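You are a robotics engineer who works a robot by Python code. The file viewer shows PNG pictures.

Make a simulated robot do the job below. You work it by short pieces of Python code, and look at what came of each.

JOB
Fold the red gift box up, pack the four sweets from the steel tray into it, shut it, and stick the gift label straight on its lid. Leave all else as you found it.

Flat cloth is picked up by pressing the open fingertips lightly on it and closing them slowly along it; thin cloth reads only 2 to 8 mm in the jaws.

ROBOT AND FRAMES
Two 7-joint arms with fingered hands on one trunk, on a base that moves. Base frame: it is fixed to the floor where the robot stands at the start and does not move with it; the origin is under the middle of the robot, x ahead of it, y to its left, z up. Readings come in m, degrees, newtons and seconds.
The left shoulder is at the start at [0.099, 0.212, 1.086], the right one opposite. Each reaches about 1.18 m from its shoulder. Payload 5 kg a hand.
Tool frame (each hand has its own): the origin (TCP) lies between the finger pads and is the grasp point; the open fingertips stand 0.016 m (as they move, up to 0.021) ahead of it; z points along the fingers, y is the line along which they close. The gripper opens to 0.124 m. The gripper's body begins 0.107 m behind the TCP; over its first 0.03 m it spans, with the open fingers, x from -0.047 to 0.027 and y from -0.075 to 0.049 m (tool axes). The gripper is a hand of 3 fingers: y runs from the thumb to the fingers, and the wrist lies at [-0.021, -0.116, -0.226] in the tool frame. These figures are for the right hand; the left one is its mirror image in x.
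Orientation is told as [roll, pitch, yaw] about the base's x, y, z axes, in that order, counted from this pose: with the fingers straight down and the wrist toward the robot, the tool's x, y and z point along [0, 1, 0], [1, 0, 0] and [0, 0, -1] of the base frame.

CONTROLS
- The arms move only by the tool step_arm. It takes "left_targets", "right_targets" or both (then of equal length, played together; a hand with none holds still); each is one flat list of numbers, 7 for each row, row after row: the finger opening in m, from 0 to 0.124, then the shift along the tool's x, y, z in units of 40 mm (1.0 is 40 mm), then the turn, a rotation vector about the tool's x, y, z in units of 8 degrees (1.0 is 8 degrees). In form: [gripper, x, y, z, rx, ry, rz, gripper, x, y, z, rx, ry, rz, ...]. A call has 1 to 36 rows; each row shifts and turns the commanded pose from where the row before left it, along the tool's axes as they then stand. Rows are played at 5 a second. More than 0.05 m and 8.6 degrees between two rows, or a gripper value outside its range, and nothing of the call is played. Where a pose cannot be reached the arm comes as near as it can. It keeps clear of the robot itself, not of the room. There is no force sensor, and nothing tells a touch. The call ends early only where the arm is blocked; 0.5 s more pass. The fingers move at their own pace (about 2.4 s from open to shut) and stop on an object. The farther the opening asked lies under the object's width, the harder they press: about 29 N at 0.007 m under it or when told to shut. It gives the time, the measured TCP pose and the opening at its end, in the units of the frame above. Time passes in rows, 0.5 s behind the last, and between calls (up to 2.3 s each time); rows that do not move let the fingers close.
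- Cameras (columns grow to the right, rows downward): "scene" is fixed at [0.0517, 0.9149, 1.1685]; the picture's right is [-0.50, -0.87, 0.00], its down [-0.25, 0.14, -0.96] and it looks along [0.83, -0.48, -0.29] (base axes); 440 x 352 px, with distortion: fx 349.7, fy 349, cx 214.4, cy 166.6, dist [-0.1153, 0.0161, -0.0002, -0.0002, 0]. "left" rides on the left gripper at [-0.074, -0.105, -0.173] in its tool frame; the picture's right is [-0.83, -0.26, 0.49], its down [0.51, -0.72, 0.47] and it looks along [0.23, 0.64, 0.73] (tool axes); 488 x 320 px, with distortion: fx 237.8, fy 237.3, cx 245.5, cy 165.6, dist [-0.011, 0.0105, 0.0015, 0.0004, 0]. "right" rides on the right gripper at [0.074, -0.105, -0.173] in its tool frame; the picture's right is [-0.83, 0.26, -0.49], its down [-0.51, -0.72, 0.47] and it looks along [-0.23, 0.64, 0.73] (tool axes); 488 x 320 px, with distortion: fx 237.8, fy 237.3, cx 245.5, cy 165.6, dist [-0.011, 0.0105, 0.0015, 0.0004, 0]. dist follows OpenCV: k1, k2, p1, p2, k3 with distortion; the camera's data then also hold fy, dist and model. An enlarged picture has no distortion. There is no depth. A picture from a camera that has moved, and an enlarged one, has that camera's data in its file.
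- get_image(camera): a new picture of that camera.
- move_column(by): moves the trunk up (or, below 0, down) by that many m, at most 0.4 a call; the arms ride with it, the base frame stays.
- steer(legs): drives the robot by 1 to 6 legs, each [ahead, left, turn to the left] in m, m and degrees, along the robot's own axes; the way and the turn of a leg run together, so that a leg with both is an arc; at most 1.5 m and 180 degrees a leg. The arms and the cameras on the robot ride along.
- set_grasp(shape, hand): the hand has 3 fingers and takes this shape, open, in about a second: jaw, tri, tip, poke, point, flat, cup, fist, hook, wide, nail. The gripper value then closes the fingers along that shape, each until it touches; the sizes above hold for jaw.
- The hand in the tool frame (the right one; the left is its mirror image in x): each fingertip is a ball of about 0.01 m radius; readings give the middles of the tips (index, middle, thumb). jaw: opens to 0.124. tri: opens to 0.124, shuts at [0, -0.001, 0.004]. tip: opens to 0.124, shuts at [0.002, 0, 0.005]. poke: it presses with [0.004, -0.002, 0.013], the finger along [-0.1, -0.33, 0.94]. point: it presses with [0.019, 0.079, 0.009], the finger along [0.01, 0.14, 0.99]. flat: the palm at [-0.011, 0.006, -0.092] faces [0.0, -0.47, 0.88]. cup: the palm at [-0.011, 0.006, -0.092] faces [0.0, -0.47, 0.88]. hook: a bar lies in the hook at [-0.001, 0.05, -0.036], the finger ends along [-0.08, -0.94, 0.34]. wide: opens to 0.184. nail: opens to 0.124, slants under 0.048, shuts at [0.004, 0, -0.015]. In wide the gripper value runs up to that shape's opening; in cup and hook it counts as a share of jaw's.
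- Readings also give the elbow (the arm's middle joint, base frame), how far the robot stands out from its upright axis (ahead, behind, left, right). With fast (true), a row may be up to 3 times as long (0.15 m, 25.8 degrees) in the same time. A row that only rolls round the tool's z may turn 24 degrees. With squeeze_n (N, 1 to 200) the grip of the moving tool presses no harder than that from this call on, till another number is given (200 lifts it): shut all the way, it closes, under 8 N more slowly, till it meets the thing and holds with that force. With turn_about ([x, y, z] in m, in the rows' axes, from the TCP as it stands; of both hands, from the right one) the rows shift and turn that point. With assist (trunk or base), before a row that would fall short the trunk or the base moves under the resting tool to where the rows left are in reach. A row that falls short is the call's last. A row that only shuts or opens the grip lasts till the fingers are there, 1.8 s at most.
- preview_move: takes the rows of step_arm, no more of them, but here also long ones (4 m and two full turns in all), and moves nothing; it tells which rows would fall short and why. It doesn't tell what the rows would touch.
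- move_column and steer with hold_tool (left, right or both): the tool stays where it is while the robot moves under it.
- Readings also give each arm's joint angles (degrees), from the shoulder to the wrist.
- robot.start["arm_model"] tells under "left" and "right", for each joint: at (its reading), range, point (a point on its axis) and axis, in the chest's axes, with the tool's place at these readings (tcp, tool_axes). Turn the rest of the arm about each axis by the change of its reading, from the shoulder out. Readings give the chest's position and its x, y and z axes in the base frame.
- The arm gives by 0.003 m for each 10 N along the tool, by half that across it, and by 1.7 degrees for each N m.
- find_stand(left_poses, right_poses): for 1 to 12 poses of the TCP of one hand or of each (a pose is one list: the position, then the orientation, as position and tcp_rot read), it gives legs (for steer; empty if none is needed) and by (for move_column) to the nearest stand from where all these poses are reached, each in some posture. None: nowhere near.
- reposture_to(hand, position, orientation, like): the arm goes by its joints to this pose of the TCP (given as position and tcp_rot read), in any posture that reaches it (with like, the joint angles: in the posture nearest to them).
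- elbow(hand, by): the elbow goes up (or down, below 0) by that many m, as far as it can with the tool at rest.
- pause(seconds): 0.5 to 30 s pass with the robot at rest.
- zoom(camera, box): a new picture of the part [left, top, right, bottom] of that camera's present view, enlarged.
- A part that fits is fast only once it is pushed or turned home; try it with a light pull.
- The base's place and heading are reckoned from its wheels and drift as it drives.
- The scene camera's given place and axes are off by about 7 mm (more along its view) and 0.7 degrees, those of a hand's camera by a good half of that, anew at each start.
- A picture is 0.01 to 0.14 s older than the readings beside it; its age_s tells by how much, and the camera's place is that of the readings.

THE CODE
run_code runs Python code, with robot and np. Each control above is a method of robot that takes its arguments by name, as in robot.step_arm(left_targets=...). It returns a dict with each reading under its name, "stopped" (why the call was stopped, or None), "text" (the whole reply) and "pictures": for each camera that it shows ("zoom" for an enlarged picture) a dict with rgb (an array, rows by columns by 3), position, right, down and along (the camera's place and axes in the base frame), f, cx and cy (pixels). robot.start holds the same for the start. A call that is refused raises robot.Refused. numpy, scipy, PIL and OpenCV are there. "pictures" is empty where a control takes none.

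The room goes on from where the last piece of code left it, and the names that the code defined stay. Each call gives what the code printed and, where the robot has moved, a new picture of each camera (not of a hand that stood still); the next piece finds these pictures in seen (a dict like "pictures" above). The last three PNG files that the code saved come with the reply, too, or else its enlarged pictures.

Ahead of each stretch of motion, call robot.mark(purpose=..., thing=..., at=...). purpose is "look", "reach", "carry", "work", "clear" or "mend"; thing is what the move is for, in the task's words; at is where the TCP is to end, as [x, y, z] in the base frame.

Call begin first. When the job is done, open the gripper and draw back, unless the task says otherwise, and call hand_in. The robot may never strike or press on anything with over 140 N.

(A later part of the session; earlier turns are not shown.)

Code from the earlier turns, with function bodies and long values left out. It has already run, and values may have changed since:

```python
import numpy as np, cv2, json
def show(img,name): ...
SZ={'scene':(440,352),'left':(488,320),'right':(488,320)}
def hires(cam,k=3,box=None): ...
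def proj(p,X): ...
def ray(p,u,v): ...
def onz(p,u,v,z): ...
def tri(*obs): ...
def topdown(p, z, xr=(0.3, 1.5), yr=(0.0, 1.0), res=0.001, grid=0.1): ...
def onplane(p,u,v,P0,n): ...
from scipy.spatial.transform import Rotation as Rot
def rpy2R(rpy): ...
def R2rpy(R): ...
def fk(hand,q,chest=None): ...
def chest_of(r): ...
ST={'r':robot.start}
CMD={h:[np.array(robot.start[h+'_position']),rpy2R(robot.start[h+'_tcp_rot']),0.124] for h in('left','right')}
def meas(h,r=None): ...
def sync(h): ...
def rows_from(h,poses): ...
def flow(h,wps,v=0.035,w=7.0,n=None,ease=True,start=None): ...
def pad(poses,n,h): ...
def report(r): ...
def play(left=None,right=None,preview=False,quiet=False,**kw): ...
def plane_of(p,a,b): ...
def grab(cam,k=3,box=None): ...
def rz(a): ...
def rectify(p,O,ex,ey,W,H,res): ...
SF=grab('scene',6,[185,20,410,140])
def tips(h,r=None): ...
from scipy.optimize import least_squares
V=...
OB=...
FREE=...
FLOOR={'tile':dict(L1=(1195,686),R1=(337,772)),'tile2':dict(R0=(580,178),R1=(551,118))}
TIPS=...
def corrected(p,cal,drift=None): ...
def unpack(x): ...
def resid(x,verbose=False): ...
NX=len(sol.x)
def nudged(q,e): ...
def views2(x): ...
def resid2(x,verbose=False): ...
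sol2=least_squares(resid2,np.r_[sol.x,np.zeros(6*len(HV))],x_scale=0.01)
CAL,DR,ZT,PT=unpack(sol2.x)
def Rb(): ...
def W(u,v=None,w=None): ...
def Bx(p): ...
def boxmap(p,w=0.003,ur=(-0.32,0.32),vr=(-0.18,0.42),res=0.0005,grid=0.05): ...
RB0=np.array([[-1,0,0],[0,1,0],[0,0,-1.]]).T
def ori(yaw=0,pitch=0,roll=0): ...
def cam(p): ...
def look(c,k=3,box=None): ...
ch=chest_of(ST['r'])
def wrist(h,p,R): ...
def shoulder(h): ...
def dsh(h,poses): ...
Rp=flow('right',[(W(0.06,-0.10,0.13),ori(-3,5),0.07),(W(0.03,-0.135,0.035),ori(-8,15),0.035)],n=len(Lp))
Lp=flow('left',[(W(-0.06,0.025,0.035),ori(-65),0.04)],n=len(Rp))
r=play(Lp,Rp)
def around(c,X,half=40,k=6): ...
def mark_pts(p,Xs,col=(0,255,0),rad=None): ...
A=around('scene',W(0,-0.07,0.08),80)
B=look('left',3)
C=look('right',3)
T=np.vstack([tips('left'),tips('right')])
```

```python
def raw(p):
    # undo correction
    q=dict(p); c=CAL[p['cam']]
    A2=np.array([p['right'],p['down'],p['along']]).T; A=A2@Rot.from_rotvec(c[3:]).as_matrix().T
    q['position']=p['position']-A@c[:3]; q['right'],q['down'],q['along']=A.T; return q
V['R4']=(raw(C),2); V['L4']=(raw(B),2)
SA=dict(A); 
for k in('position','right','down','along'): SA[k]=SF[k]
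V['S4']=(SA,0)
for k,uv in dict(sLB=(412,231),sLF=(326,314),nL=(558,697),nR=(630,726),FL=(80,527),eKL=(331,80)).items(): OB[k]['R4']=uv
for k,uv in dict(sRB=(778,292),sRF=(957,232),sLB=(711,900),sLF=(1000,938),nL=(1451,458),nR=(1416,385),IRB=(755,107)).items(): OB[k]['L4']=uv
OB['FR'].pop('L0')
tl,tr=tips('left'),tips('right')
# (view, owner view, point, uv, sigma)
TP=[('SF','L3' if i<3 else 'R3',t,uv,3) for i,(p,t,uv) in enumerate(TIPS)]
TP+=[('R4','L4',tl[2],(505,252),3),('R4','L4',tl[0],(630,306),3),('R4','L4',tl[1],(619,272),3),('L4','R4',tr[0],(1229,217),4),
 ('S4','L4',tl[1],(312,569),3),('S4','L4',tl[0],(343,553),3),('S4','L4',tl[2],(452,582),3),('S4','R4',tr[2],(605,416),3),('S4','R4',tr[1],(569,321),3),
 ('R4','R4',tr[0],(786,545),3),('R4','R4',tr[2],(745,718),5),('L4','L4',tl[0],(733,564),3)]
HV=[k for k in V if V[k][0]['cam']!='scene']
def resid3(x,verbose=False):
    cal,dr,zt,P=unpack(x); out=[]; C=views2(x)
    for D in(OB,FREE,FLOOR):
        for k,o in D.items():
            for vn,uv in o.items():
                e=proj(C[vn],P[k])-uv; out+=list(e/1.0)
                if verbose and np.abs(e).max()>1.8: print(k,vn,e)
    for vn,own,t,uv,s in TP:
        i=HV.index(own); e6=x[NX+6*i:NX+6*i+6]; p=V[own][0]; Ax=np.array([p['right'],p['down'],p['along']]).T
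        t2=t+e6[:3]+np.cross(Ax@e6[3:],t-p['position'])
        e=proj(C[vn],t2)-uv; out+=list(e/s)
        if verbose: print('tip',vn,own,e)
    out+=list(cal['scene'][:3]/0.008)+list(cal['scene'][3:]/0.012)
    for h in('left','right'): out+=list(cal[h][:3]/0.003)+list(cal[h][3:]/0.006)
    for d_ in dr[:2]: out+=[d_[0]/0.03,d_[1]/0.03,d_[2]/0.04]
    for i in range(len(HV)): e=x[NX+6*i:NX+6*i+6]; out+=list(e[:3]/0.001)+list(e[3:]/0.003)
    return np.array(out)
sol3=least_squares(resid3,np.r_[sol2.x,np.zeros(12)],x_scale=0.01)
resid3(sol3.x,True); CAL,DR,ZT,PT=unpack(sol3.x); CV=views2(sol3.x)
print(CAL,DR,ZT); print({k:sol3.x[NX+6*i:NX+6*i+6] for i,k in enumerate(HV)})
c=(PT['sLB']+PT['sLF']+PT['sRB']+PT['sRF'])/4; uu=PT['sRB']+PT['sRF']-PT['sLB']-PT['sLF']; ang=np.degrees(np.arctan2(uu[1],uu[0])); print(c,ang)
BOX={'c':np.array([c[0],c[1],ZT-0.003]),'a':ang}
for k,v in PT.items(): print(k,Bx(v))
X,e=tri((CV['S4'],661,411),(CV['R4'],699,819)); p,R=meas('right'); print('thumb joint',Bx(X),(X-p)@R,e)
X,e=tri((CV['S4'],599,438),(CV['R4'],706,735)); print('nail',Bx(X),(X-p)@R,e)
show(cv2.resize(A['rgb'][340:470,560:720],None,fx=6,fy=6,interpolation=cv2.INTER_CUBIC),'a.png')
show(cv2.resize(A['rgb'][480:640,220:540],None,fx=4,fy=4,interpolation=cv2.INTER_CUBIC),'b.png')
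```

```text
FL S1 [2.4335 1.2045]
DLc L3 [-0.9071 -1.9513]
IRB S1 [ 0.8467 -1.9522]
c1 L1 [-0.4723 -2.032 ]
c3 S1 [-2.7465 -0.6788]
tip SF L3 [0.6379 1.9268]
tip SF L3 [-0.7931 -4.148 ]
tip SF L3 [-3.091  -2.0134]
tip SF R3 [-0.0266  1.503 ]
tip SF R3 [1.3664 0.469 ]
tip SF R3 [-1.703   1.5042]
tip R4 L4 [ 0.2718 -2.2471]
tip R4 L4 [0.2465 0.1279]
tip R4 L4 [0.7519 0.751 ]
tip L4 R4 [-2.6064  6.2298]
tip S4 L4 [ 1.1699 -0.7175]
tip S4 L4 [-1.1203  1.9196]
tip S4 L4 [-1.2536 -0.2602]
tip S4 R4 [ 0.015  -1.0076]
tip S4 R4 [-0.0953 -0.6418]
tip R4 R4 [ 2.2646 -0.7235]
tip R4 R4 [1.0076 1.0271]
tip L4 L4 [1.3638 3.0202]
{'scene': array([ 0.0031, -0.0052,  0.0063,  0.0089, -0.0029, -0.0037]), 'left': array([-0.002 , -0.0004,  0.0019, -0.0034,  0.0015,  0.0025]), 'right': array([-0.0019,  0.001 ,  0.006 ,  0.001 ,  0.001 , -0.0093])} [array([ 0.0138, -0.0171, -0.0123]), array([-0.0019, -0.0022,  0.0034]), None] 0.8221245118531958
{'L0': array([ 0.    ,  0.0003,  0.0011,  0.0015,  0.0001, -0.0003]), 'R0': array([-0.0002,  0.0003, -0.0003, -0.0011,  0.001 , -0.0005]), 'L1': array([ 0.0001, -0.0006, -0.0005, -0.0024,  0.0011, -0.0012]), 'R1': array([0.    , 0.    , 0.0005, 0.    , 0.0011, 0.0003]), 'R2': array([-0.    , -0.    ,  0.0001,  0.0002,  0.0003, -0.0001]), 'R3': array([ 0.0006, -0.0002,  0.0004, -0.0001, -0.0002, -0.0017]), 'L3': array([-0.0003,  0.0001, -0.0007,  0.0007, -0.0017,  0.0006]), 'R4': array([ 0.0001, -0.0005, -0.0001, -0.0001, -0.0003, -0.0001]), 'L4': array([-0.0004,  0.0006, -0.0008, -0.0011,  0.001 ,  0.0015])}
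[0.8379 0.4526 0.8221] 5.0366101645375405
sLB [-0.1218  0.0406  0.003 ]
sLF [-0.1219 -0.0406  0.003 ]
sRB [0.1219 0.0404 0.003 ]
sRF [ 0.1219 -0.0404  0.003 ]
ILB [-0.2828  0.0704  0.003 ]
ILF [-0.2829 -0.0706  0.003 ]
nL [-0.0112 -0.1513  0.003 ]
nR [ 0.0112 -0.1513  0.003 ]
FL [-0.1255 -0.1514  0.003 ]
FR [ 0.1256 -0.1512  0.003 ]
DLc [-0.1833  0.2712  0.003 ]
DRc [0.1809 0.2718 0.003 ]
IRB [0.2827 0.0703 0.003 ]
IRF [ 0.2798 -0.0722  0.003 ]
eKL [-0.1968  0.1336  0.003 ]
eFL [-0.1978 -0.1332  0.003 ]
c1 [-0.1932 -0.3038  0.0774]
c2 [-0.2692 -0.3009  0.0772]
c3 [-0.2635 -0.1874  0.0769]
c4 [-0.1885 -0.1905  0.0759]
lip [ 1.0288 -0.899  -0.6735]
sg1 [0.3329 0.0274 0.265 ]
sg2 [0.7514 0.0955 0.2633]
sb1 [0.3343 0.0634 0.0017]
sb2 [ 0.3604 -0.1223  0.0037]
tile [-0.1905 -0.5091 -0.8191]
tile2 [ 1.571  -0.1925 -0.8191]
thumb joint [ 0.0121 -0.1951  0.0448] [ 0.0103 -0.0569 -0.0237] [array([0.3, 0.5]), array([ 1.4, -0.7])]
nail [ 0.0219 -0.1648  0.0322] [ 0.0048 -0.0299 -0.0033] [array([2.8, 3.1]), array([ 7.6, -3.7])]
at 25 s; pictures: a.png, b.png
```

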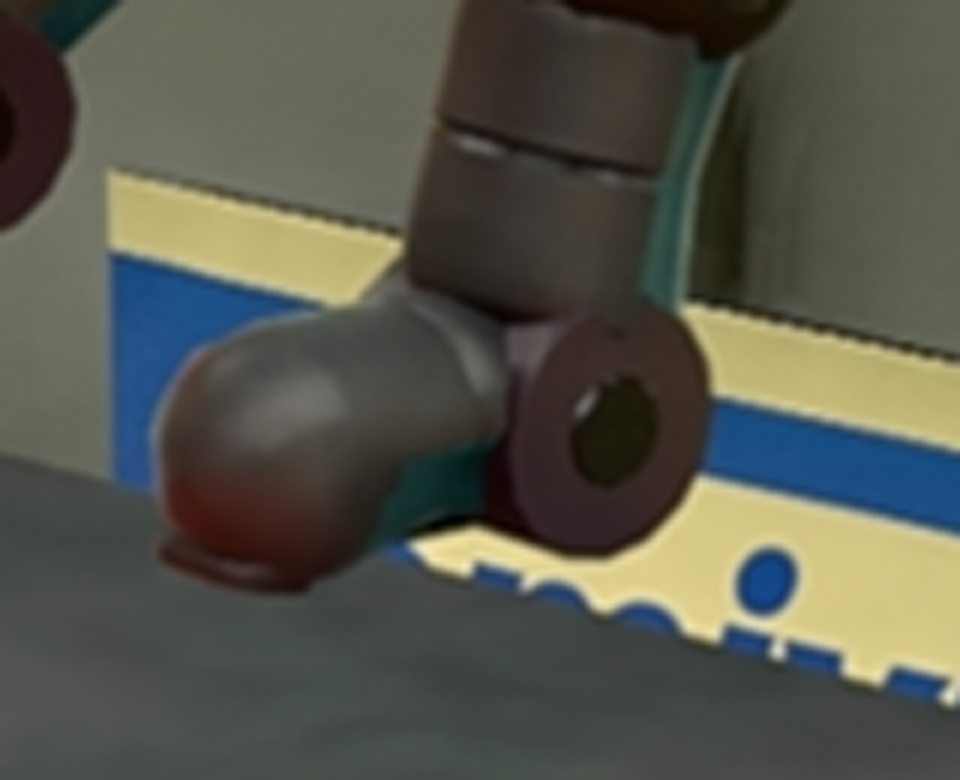

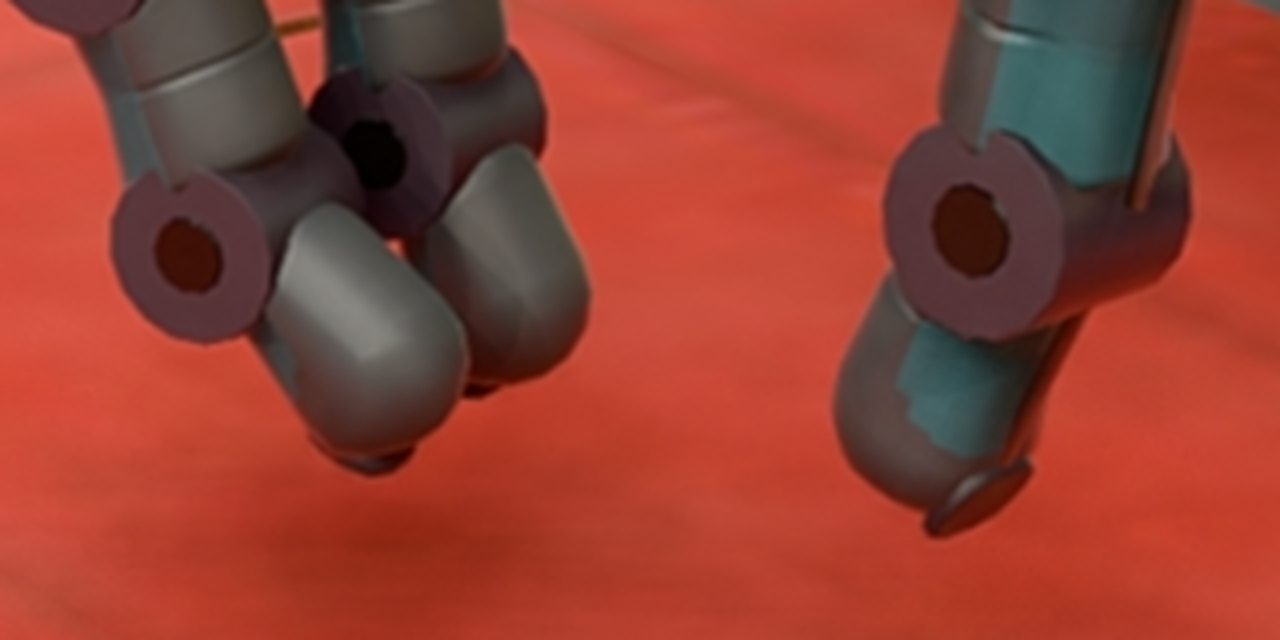

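```python
def blend(h,f=0.5):
    p,R=meas(h); CMD[h][0]=CMD[h][0]+f*(p-CMD[h][0]); CMD[h][1]=CMD[h][1]@Rot.from_rotvec(f*Rot.from_matrix(CMD[h][1].T@R).as_rotvec()).as_matrix()
blend('left');blend('right')
TH={'right':np.array([0.0031,-0.0285,-0.0163])}
def at(X,R,off): return (np.array(X)-R@off,R)
Rn=ori(-3,7)
robot.mark(purpose='reach',thing='red gift box front wall',at=list(map(float,at(W(0.03,-0.166,0.0115),Rn,TH['right'])[0])))
Rp=flow('right',[at(W(0.03,-0.166,0.022),Rn,TH['right']),at(W(0.03,-0.166,0.0115),Rn,TH['right'])+(None,0.005)],v=0.015)
Lp=flow('left',[(W(-0.06,0.025,0.0175),ori(-65),0.04)],n=len(Rp))
r=play(Lp,Rp)
def tp():
    for h in('left','right'): print(' ',h,'tool',ST['r'][h+'_fingertips'],'box',np.round(Bx(tips(h)),4).tolist())
tp()
A=around('scene',W(0,-0.09,0.02),60); C=around('right',W(0.01,-0.155,0.0),60)
show(A['rgb'],'a.png'); show(C['rgb'],'c.png')
```

```text
t=26.8 stopped: None
  left [0.7762 0.4739 0.8406] rot [0.1, -0.2, 29.9] w 0.0385 err mm [0.2 1.7 4. ] deg 0.3 elbow [0.3751, 0.1646, 1.2659] q [-59.4, 146.7, 60.8, 99.0, 99.1, -26.3, -14.5]
  right [0.8859 0.3189 0.8194] rot [0.2, -7.1, 91.9] w 0.0342 err mm [ 1.5 -1.3  1.5] deg 0.2 elbow [1.3339, 0.2915, 1.1011] q [94.0, 43.5, -103.7, 136.5, 15.6, -96.5, 107.5]
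  left tool [[-0.0077, 0.0302, 0.0053], [0.015, 0.0295, 0.005], [0.0002, -0.0311, 0.0035]] box [[-0.029, 0.0324, 0.0163], [-0.0392, 0.0527, 0.0166], [-0.0879, 0.0137, 0.0179]]
  right tool [[0.0041, 0.0281, -0.0147], [-0.0126, -0.0039, -0.0559], [0.0031, -0.0281, -0.0164]] box [[0.0334, -0.1112, 0.0184], [0.0482, -0.1489, 0.0552], [0.0314, -0.1671, 0.0131]]
at 27 s; pictures: scene, right, left, a.png, c.png
```

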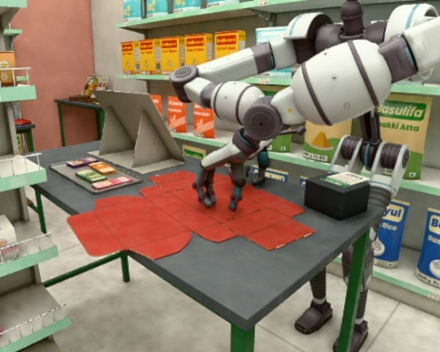

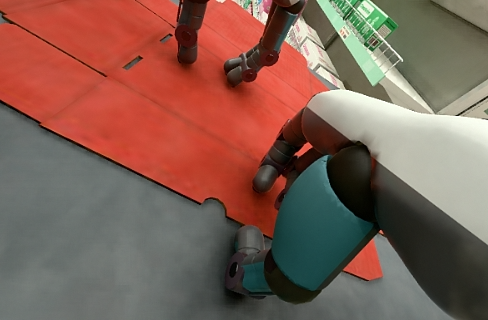

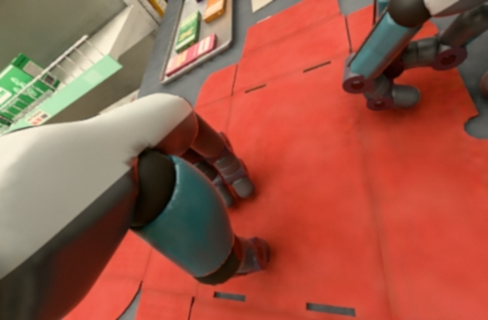

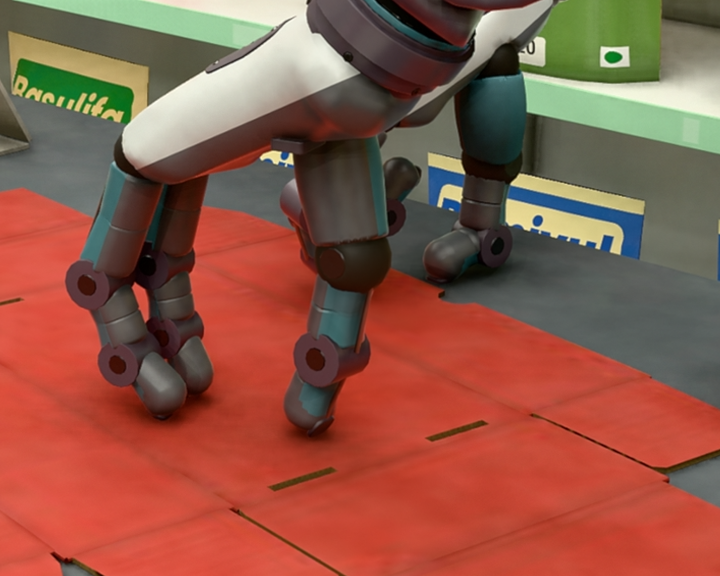

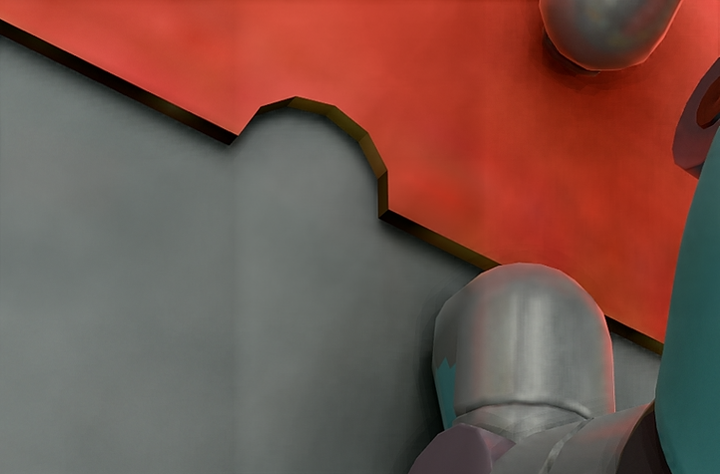

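```python
def Fedge(th,rad=0.075):
    t=np.radians(th); return np.array([0,-0.0765-rad*np.cos(t)+0.0015*np.sin(t)*-1,0.0015+rad*np.sin(t)-0.0015*np.cos(t)])
robot.mark(purpose='work',thing='red gift box front wall',at=list(map(float,at(W(Fedge(15)+[0.03,-0.003,0.012]),Rn,TH['right'])[0])))
wp=[at(W(0.03,-0.164,0.0105),Rn,TH['right']),at(W(0.03,-0.1545,0.0105),Rn,TH['right'])]
Rp=flow('right',wp,v=0.004,ease=False)
Rp+=flow('right',[at(W(Fedge(t)+[0.03,-0.003,0.0115]),Rn,TH['right']) for t in(5,10,15)],v=0.005,ease=False,start=Rp[-1])
r=play(right=Rp); tp()
A=around('scene',W(0,-0.09,0.02),60); C=around('right',W(0.01,-0.15,0.02),90,4)
show(A['rgb'],'a.png'); show(C['rgb'],'c.png')
```

```text
t=28.8 stopped: None
  left [0.7763 0.4738 0.8404] rot [0.0, 0.0, 29.8] w 0.0404 err mm [0.3 1.6 3.8] deg 0.2 elbow [0.3757, 0.1651, 1.2643] q [-59.5, 146.8, 60.7, 98.9, 99.1, -26.4, -14.4]
  right [0.8835 0.3335 0.8371] rot [0.1, -7.2, 91.7] w 0.0346 err mm [ 0.3 -0.4 -0.3] deg 0.4 elbow [1.3348, 0.2941, 1.1148] q [95.6, 44.0, -102.0, 136.4, 18.2, -95.9, 106.1]
  left tool [[-0.0079, 0.0283, 0.0043], [0.0152, 0.0289, 0.0043], [0.0002, -0.0311, 0.0035]] box [[-0.0305, 0.0312, 0.017], [-0.0397, 0.0524, 0.017], [-0.0879, 0.0137, 0.0178]]
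  right tool [[0.0041, 0.0281, -0.0147], [-0.0126, -0.0039, -0.0559], [0.0031, -0.0276, -0.0167]] box [[0.0324, -0.0964, 0.0361], [0.047, -0.1342, 0.0729], [0.0302, -0.1519, 0.0311]]
at 29 s; pictures: scene, right, a.png, c.png
```

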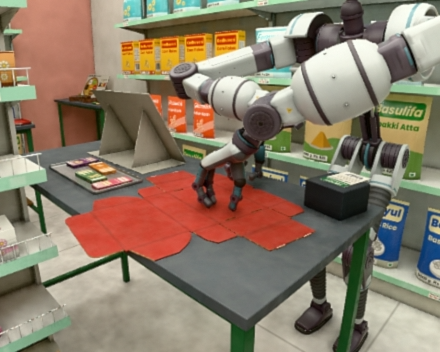

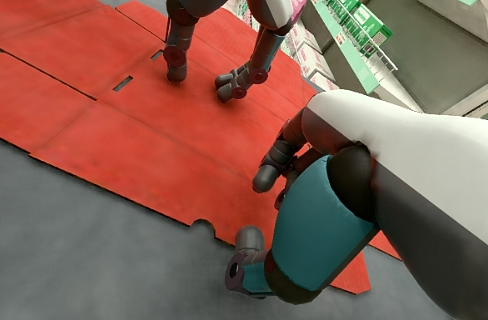

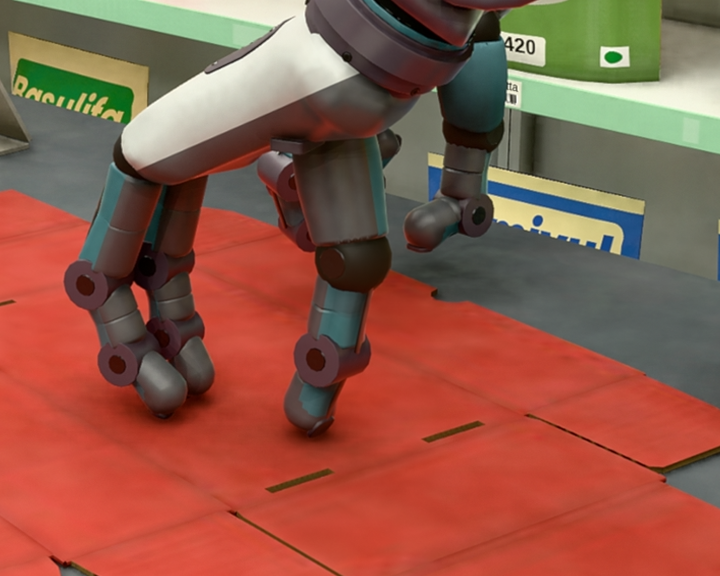

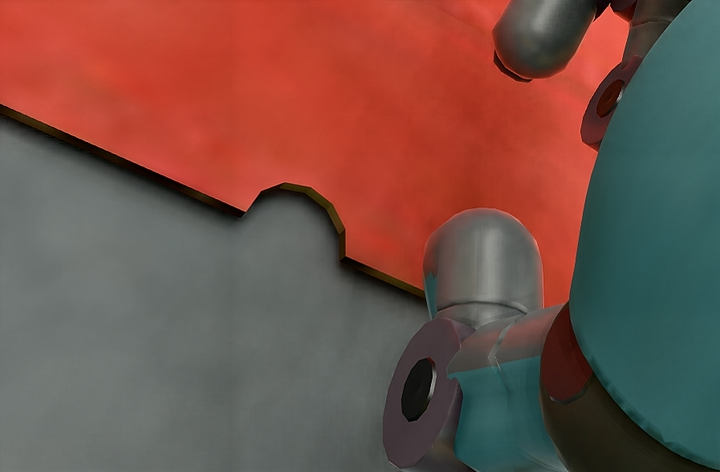

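```python
robot.mark(purpose='mend',thing='red gift box front wall',at=list(map(float,W(-0.045,-0.125,0.03))))
Rn=ori(0,12)
Rp=flow('right',[(W(-0.045,-0.128,0.036),Rn,0.06)],v=0.025)
Lp=flow('left',[(W(-0.06,0.025,0.014),ori(-65),0.04)],n=len(Rp))
r=play(Lp,Rp); tp()
A=around('scene',W(-0.04,-0.11,0.04),60); C=look('right',3); B=look('left',3)
show(A['rgb'],'a.png'); show(C['rgb'],'c.png'); show(B['rgb'],'b.png')
```

```text
t=31.0 stopped: None
  left [0.7763 0.4737 0.8404] rot [-0.1, 0.1, 29.7] w 0.0395 err mm [0.3 1.5 7.3] deg 0.4 elbow [0.3745, 0.1673, 1.2634] q [-60.1, 146.7, 61.5, 98.7, 99.0, -27.2, -14.7]
  right [0.8036 0.3219 0.855 ] rot [0.1, -11.7, 95.0] w 0.0603 err mm [-0.7  0.7 -0.1] deg 0.3 elbow [1.2499, 0.3263, 1.1006] q [96.2, 32.8, -102.1, 133.8, 16.0, -102.5, 107.3]
  left tool [[-0.0079, 0.0283, 0.0043], [0.0152, 0.0289, 0.0043], [0.0002, -0.0311, 0.0035]] box [[-0.0305, 0.031, 0.0169], [-0.0396, 0.0523, 0.0169], [-0.0879, 0.0136, 0.0178]]
  right tool [[0.0005, 0.0404, -0.0052], [-0.0126, -0.0039, -0.0559], [0.0007, -0.0411, -0.0065]] box [[-0.0461, -0.0887, 0.0492], [-0.033, -0.1423, 0.0898], [-0.0464, -0.1688, 0.0339]]
at 31 s; pictures: scene, right, a.png, c.png, b.png
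```

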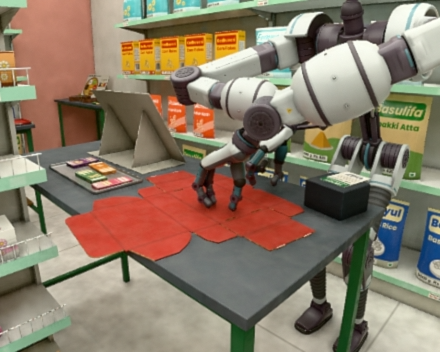

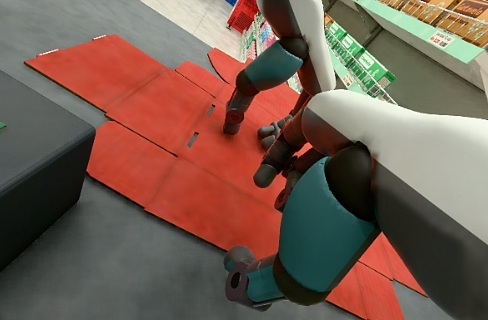

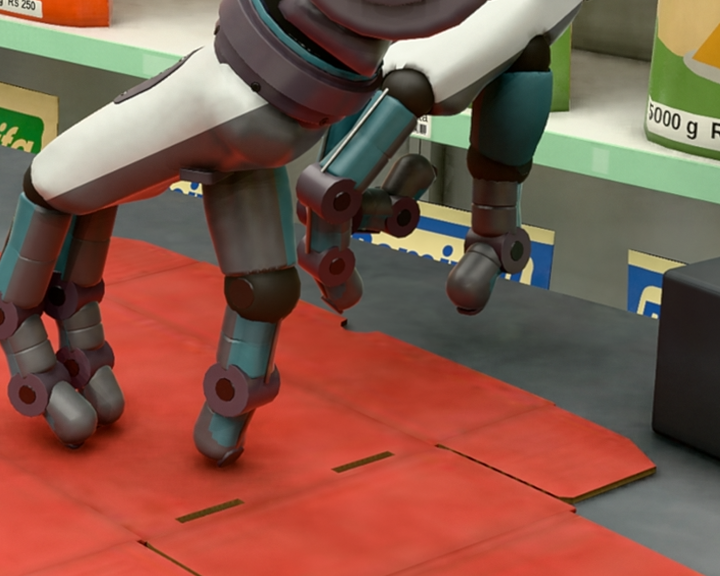

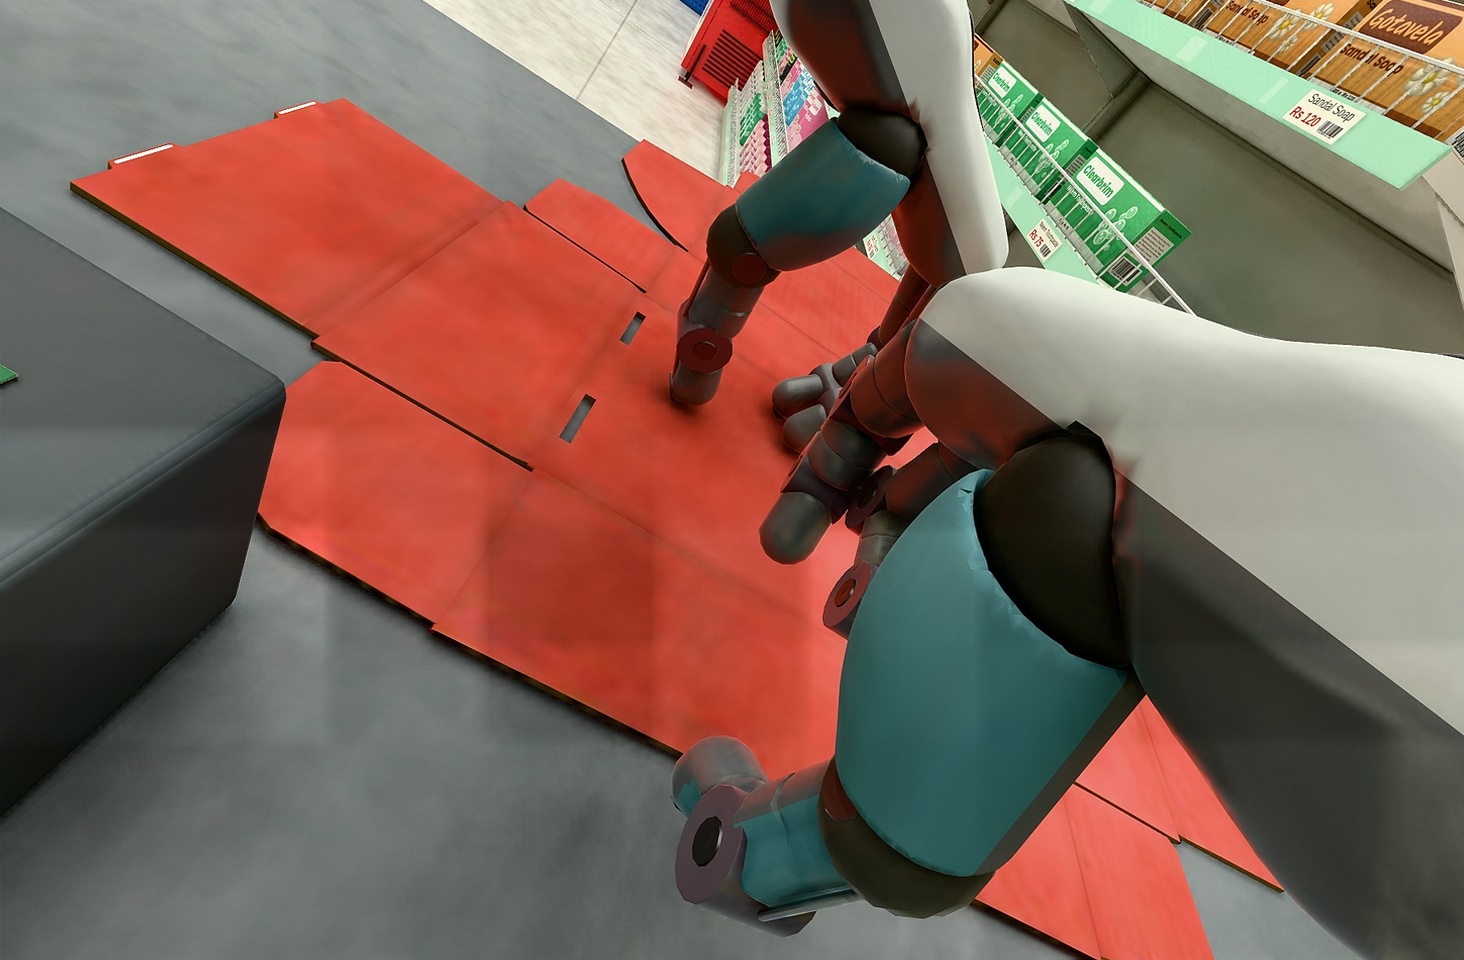

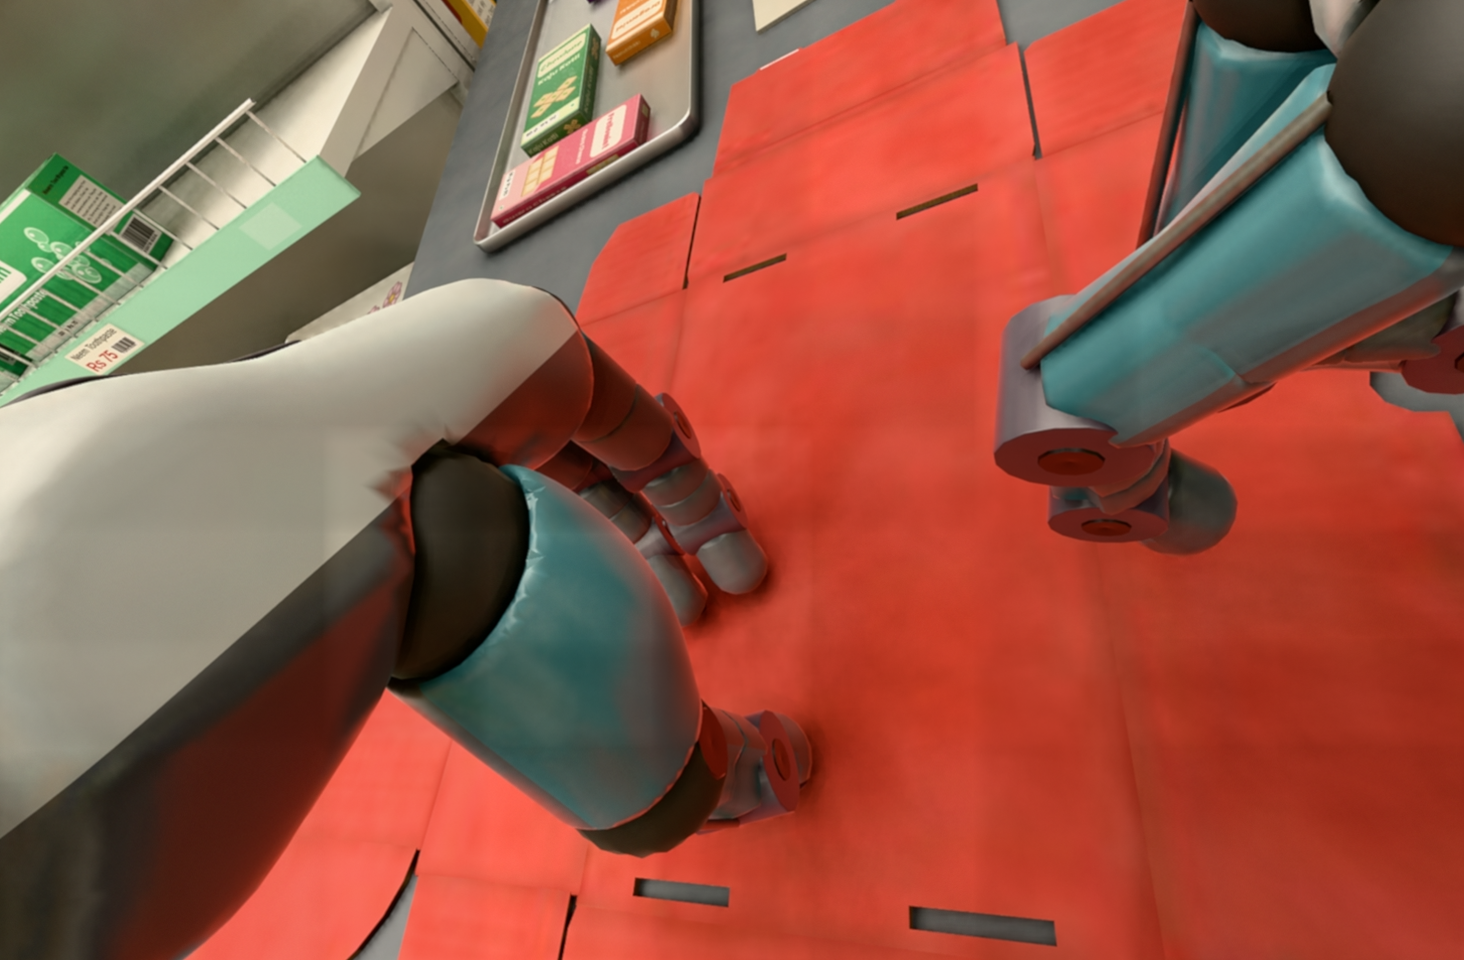

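```python
def mir(poly): return [(-u,v) for u,v in poly]
def mirv(poly): return [(u,-v) for u,v in poly]
ear=[(0.1253,0.080),(0.194,0.080),(0.1975,0.084),(0.1975,0.1335),(0.173,0.147),(0.1253,0.1495)]
dust=[(0.1175,0.154),(0.135,0.159),(0.15,0.171),(0.163,0.187),(0.1825,0.217),(0.1825,0.2715),(0.1175,0.294)]
so=[(0.129,-0.078),(0.2035,-0.078),(0.2035,0.078),(0.129,0.078)]
sp=[(0.2035,-0.0735),(0.2095,-0.0735),(0.2095,0.0735),(0.2035,0.0735)]
si=[(0.2095,-0.0735),(0.2828,-0.0705),(0.2828,-0.054),(0.2865,-0.053),(0.2865,-0.028),(0.2828,-0.027),(0.2828,0.027),(0.2865,0.028),(0.2865,0.053),(0.2828,0.054),(0.2828,0.0705),(0.2095,0.0735)]
# name: parent, hinge point(u,v), axis (so that + folds up), polygon
PAN={'B':(None,None,None,[(-0.129,-0.0765),(0.129,-0.0765),(0.129,0.0765),(-0.129,0.0765)]),
'F':('B',(0,-0.0765),(-1,0,0),[(-0.1253,-0.0765),(-0.1253,-0.1514),(-0.0112,-0.1514),(0,-0.141),(0.0112,-0.1514),(0.1253,-0.1514),(0.1253,-0.0765)]),
'K':('B',(0,0.0765),(1,0,0),[(-0.1253,0.0765),(-0.1253,0.152),(0.1253,0.152),(0.1253,0.0765)]),
'FR':('F',(0.1253,0),(0,-1,0),mirv(ear)),'FL':('F',(-0.1253,0),(0,1,0),mir(mirv(ear))),
'KR':('K',(0.1253,0),(0,-1,0),ear),'KL':('K',(-0.1253,0),(0,1,0),mir(ear)),
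'Lid':('K',(0,0.152),(1,0,0),[(-0.1175,0.152),(-0.1175,0.301),(0.1175,0.301),(0.1175,0.152)]),
'DR':('Lid',(0.1175,0),(0,-1,0),dust),'DL':('Lid',(-0.1175,0),(0,1,0),mir(dust)),
'T':('Lid',(0,0.301),(1,0,0),[(-0.112,0.301),(-0.112,0.349),(-0.106,0.363),(-0.092,0.370),(0.092,0.370),(0.106,0.363),(0.112,0.349),(0.112,0.301)]),
'SR':('B',(0.129,0),(0,-1,0),so),'PR':('SR',(0.2035,0),(0,-1,0),sp),'IR':('PR',(0.2095,0),(0,-1,0),si),
'SL':('B',(-0.129,0),(0,1,0),mir(so)),'PL':('SL',(-0.2035,0),(0,1,0),mir(sp)),'IL':('PL',(-0.2095,0),(0,1,0),mir(si))}
ANG={k:0. for k in PAN if k!='B'}; HW=0.0015
def panT(k,ang=None):
    ang=ang or ANG
    if k=='B': return np.eye(4)
    par,hp,ax,_=PAN[k]; R=Rot.from_rotvec(np.array(ax,float)*np.radians(ang[k])).as_matrix(); p=np.array([hp[0],hp[1],HW]); T=np.eye(4); T[:3,:3]=R; T[:3,3]=p-R@p
    return panT(par,ang)@T
def pp(k,u,v,w=0.003,ang=None,**over):
    a=dict(ang or ANG); a.update(over); T=panT(k,a); return T[:3,:3]@np.array([u,v,w])+T[:3,3]
def overlay(p,w=0.003,col=(0,255,255),ang=None,im=None):
    im=p['rgb'].copy() if im is None else im
    for k,(par,hp,ax,poly) in PAN.items():
        X=W(np.array([pp(k,u,v,w,ang) for u,v in poly]))
        for a,b in zip(X,np.roll(X,-1,0)):
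            if min((a-p['position'])@p['along'],(b-p['position'])@p['along'])<0.02: continue
            ua,ub=proj(p,a),proj(p,b)
            if np.abs(np.r_[ua,ub]).max()<20000: cv2.line(im,tuple(map(int,np.round(ua*4))),tuple(map(int,np.round(ub*4))),col,1,cv2.LINE_AA,2)
    return im
FEAT={'sLB':('B',-0.1219,0.0405),'sLF':('B',-0.1219,-0.0405),'sRB':('B',0.1219,0.0405),'sRF':('B',0.1219,-0.0405),
'FL':('F',-0.1253,-0.1514),'FR':('F',0.1253,-0.1514),'nL':('F',-0.0112,-0.1514),'nR':('F',0.0112,-0.1514),
'ILB':('IL',-0.2828,0.0705),'ILF':('IL',-0.2828,-0.0705),'IRB':('IR',0.2828,0.0705),'IRF':('IR',0.2828,-0.0705),
'DLc':('DL',-0.1825,0.2715),'DRc':('DR',0.1825,0.2715),'DLb':('DL',-0.1825,0.217),'DRb':('DR',0.1825,0.217),
'eKL':('KL',-0.1975,0.1335),'eKR':('KR',0.1975,0.1335),'eFL':('FL',-0.1975,-0.1335),'eFR':('FR',0.1975,-0.1335),
'eKL2':('KL',-0.173,0.147),'eKR2':('KR',0.173,0.147),'eFL2':('FL',-0.173,-0.147),'eFR2':('FR',0.173,-0.147),
'eKL0':('KL',-0.1965,0.081),'eKR0':('KR',0.1965,0.081),'eFL0':('FL',-0.1965,-0.081),'eFR0':('FR',0.1965,-0.081),
'KLt':('K',-0.1253,0.152),'KRt':('K',0.1253,0.152),'LidL':('Lid',-0.1175,0.301),'LidR':('Lid',0.1175,0.301),
'TL':('T',-0.106,0.363),'TR':('T',0.106,0.363),
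'SLB':('SL',-0.2035,0.078),'SLF':('SL',-0.2035,-0.078),'SRB':('SR',0.2035,0.078),'SRF':('SR',0.2035,-0.078)}
def fit(obs,free=(),pose=True,commit=True):
    """obs: (view,feature name or (panel,u,v[,w]),u,v)"""
    c0=BOX['c'].copy(); a0=BOX['a']; A0=dict(ANG); views=[]
    for o in obs:
        if not any(o[0] is v for v in views): views.append(o[0])
    nf=len(free)
    def setx(x):
        BOX['c']=c0+[x[0],x[1],0]; BOX['a']=a0+x[2]*100
        for i,k in enumerate(free): ANG[k]=A0[k]+x[3+i]*1000
        for s in'LR':
            if 'I'+s in free and 'P'+s not in free: ANG['P'+s]=ANG['I'+s]
    def f(x):
        setx(x); out=[]; vs=[nudged(v,x[3+nf+6*i:9+nf+6*i]) for i,v in enumerate(views)]
        for p,ft,u,v in obs:
            ft=FEAT[ft] if isinstance(ft,str) else ft
            q=vs[[p is v_ for v_ in views].index(True)]
            out+=list((proj(q,W(pp(*ft)))-[u,v])/1.5)
        out+=list(x[:3]/(0.1 if pose else 1e-5))+list(x[3:3+nf]/0.3)
        for i,v in enumerate(views):
            e=x[3+nf+6*i:9+nf+6*i]; s=0.5 if v['cam']=='scene' else 1; out+=list(e[:3]/0.001/s)+list(e[3:]/0.002/s/s)
        return np.array(out)
    s=least_squares(f,np.zeros(3+nf+6*len(views)),x_scale=0.001); e=f(s.x)[:2*len(obs)].reshape(-1,2)*1.5
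    print('box',BOX['c'],'%.2f'%BOX['a'],'moved(box frame) mm',np.round((BOX['c']-c0)@Rb()*1000,1),{k:round(ANG[k],1) for k in free})
    print(' res',np.round(np.linalg.norm(e,axis=1),1),'nudge mm',[np.round(s.x[3+nf+6*i:6+nf+6*i]*1000,1) for i in range(len(views))])
    if not commit: BOX['c']=c0;BOX['a']=a0;ANG.update(A0)
fit([(C,'sLB',633,328),(C,'sLF',577,418),(C,'FL',430,628),(C,'ILF',70,181),(C,'ILB',344,98),(B,'sRB',755,268),(B,'sRF',937,201),(B,'sLB',681,892),(B,'sLF',982,926),(A,'sLB',210,511),(A,'sLF',363,462),(A,'eFL',656,466)])
X,e=tri((A,517,250),(C,706,842)); d=Bx(tips('right')[2])-Bx(X); print(Bx(X),e,d,np.degrees(np.arctan2(-d[2],d[1])))
show(overlay(C),'c.png')
```

```text
box [0.8373 0.4558 0.8191] 5.67 moved(box frame) mm [-0.3  3.3  0. ] {}
 res [1.5 1.6 1.8 1.2 0.8 0.2 0.5 0.9 0.9 1.4 0.5 2.8] nudge mm [array([-0.4, -0.4, -0.2]), array([ 0.8,  0.6, -0.8]), array([-0.1, -0. , -0.2])]
[-0.0564 -0.1962  0.0497] [array([-0.3, -0.1]), array([-0.4,  0.1])] [ 0.0085  0.0247 -0.0158] 32.6950863222685
at 31 s; pictures: c.png
```

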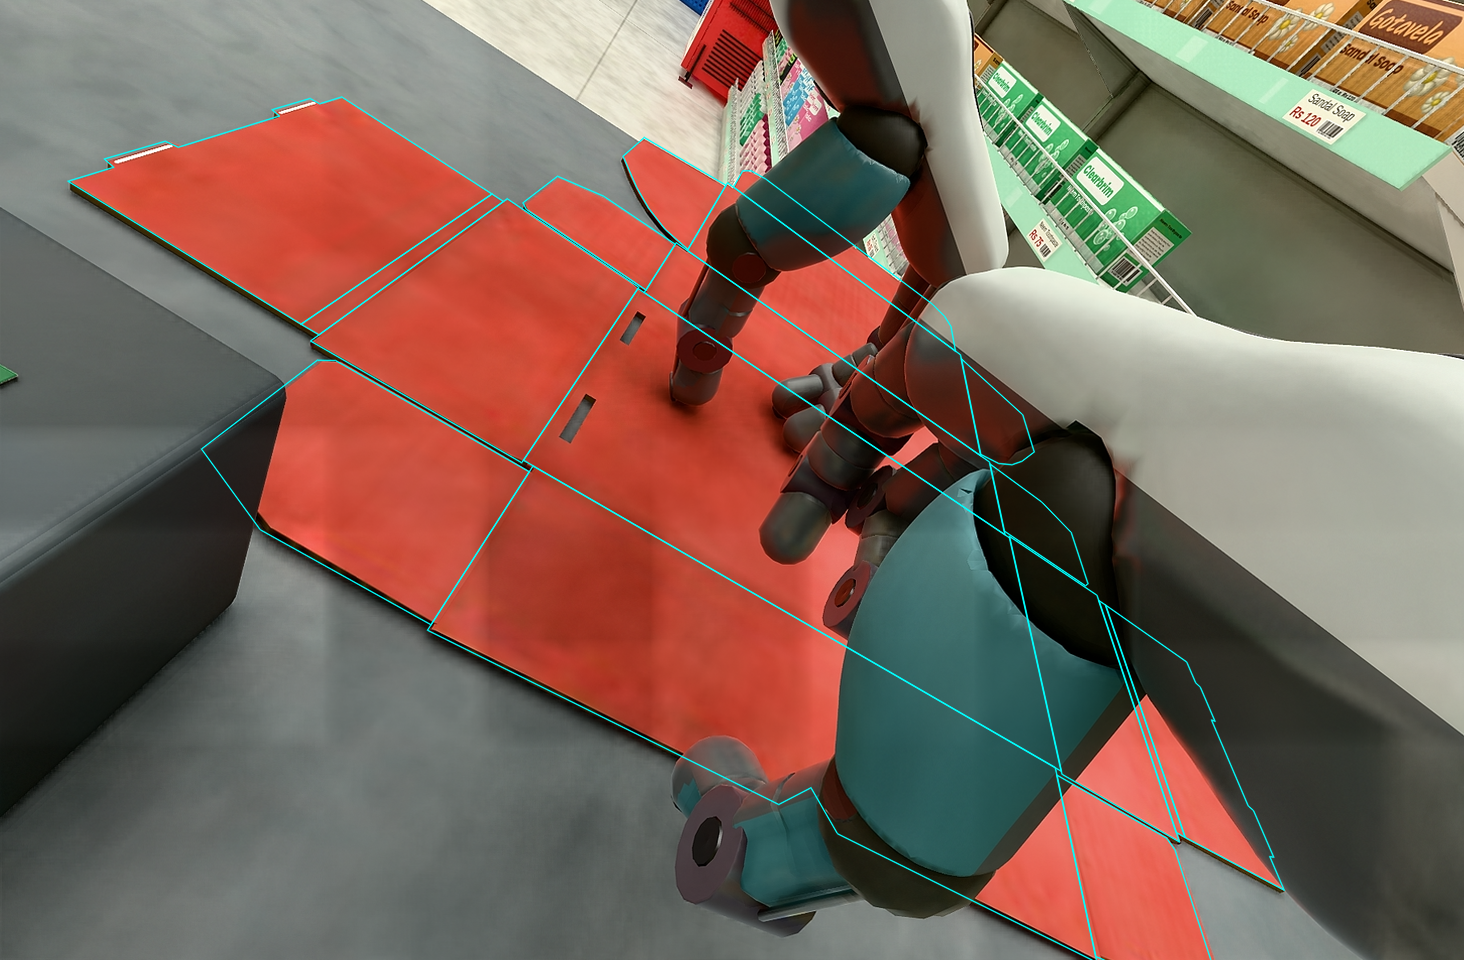

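```python
TH['right']=np.array([0.0007,-0.0411,-0.0065])
Rn=ori(0,20); u0=-0.048
robot.mark(purpose='work',thing='red gift box front wall',at=list(map(float,at(W(u0,-0.152,0.011),Rn,TH['right'])[0])))
Rp=flow('right',[at(W(u0,-0.167,0.020),Rn,TH['right']),at(W(u0,-0.164,0.0108),Rn,TH['right'])+(None,0.005)],v=0.012,ease=False)
Rp+=flow('right',[at(W(u0,-0.152,0.0108),Rn,TH['right'])],v=0.003,ease=False,start=Rp[-1])
r=play(right=Rp); tp()
A=around('scene',W(-0.04,-0.13,0.02),50); C=around('right',W(-0.07,-0.15,0.0),100,5)
show(overlay(A),'a.png'); show(overlay(C),'c.png')
```

```text
t=33.3 stopped: None
  left [0.7762 0.4735 0.8401] rot [0.0, -0.1, 29.8] w 0.0415 err mm [0.2 1.3 7. ] deg 0.3 elbow [0.3739, 0.1675, 1.2609] q [-60.1, 146.6, 61.5, 98.7, 98.9, -26.9, -14.6]
  right [0.8014 0.3382 0.8407] rot [0.2, -19.2, 95.4] w 0.0603 err mm [ 0.2 -2.3  2.8] deg 0.8 elbow [1.2443, 0.3268, 1.0929] q [95.4, 31.9, -106.5, 131.8, 5.7, -102.9, 108.6]
  left tool [[-0.008, 0.0295, 0.0046], [0.0152, 0.0289, 0.0043], [-0.0002, -0.0309, 0.0036]] box [[-0.0289, 0.0284, 0.0164], [-0.0389, 0.0493, 0.0167], [-0.0872, 0.0108, 0.0173]]
  right tool [[0.0005, 0.0404, -0.0052], [-0.0126, -0.0039, -0.0559], [0.001, -0.0438, -0.0066]] box [[-0.0477, -0.0771, 0.0398], [-0.0347, -0.1356, 0.073], [-0.0485, -0.157, 0.0134]]
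at 33 s; pictures: scene, right, a.png, c.png
```

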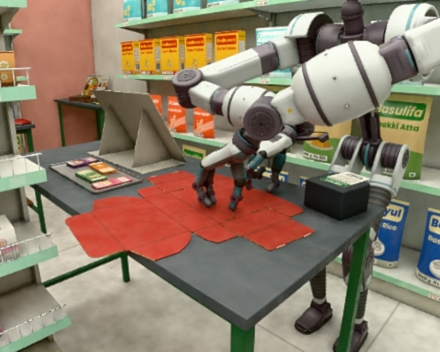

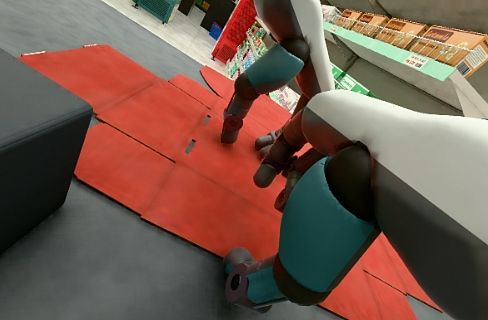

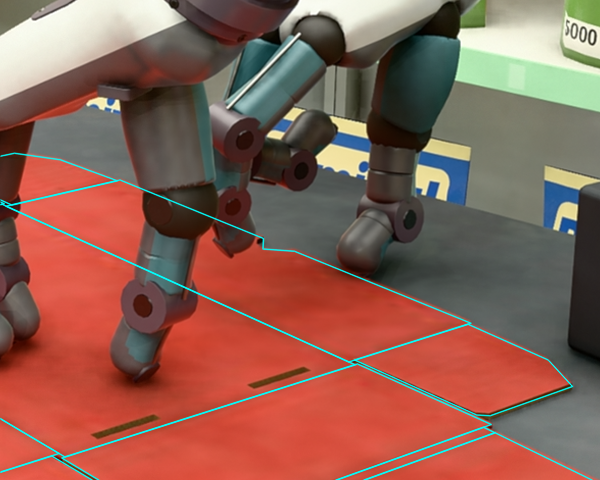

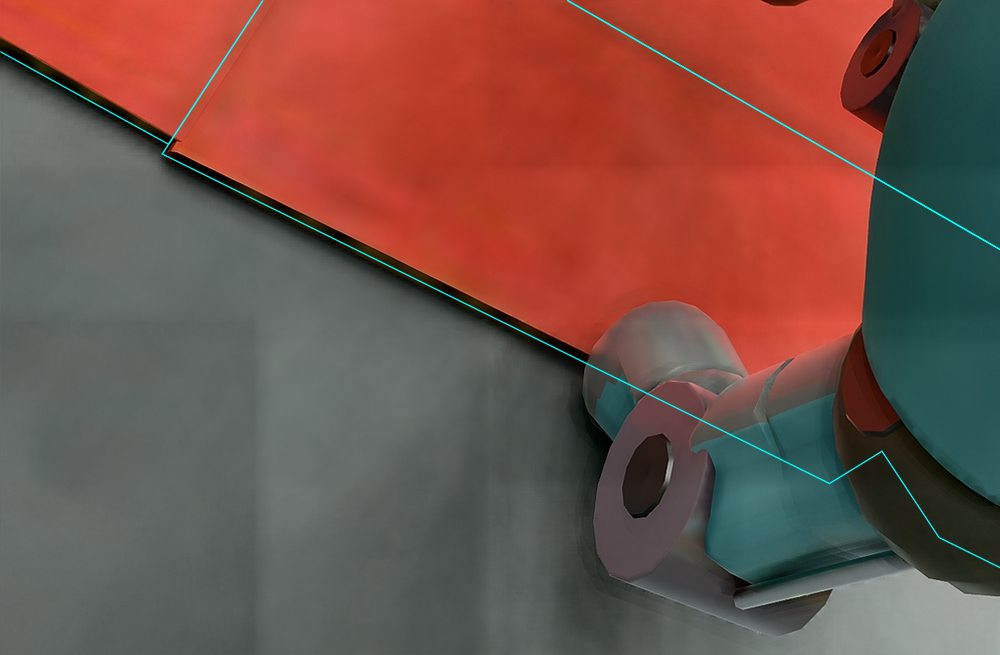

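```python
A0_=A
Rp=flow('right',[at(W(u0,-0.148,0.0108),Rn,TH['right'])],v=0.002,ease=False)
r=play(right=Rp); tp()
A=around('scene',W(-0.04,-0.13,0.02),50); C=around('right',W(-0.07,-0.15,0.0),100,5)
show(cv2.resize(np.hstack([A0_['rgb'][160:400,200:600],A['rgb'][160:400,200:600]]),None,fx=2,fy=2,interpolation=cv2.INTER_CUBIC),'a.png'); show(overlay(C),'c.png')
```

```text
t=34.4 stopped: None
  left [0.7766 0.4739 0.8406] rot [0.0, -0.2, 30.0] w 0.0402 err mm [0.6 1.7 7.5] deg 0.2 elbow [0.3726, 0.1674, 1.2633] q [-60.0, 146.7, 61.5, 98.7, 98.8, -26.9, -14.3]
  right [0.8008 0.3421 0.84  ] rot [0.2, -19.1, 95.4] w 0.0602 err mm [-0.  -2.4  2.1] deg 0.9 elbow [1.2468, 0.3264, 1.0914] q [95.4, 32.1, -106.3, 131.4, 5.8, -102.2, 108.4]
  left tool [[-0.0092, 0.0313, 0.0045], [0.0152, 0.0289, 0.0043], [-0.0005, -0.0307, 0.0035]] box [[-0.0263, 0.0285, 0.0171], [-0.0385, 0.0498, 0.0173], [-0.0864, 0.0109, 0.0179]]
  right tool [[0.0005, 0.0404, -0.0052], [-0.0126, -0.0039, -0.0559], [0.0012, -0.0409, -0.0059]] box [[-0.0479, -0.0731, 0.039], [-0.0349, -0.1316, 0.0724], [-0.0489, -0.1501, 0.0131]]
at 34 s; pictures: scene, right, a.png, c.png
```

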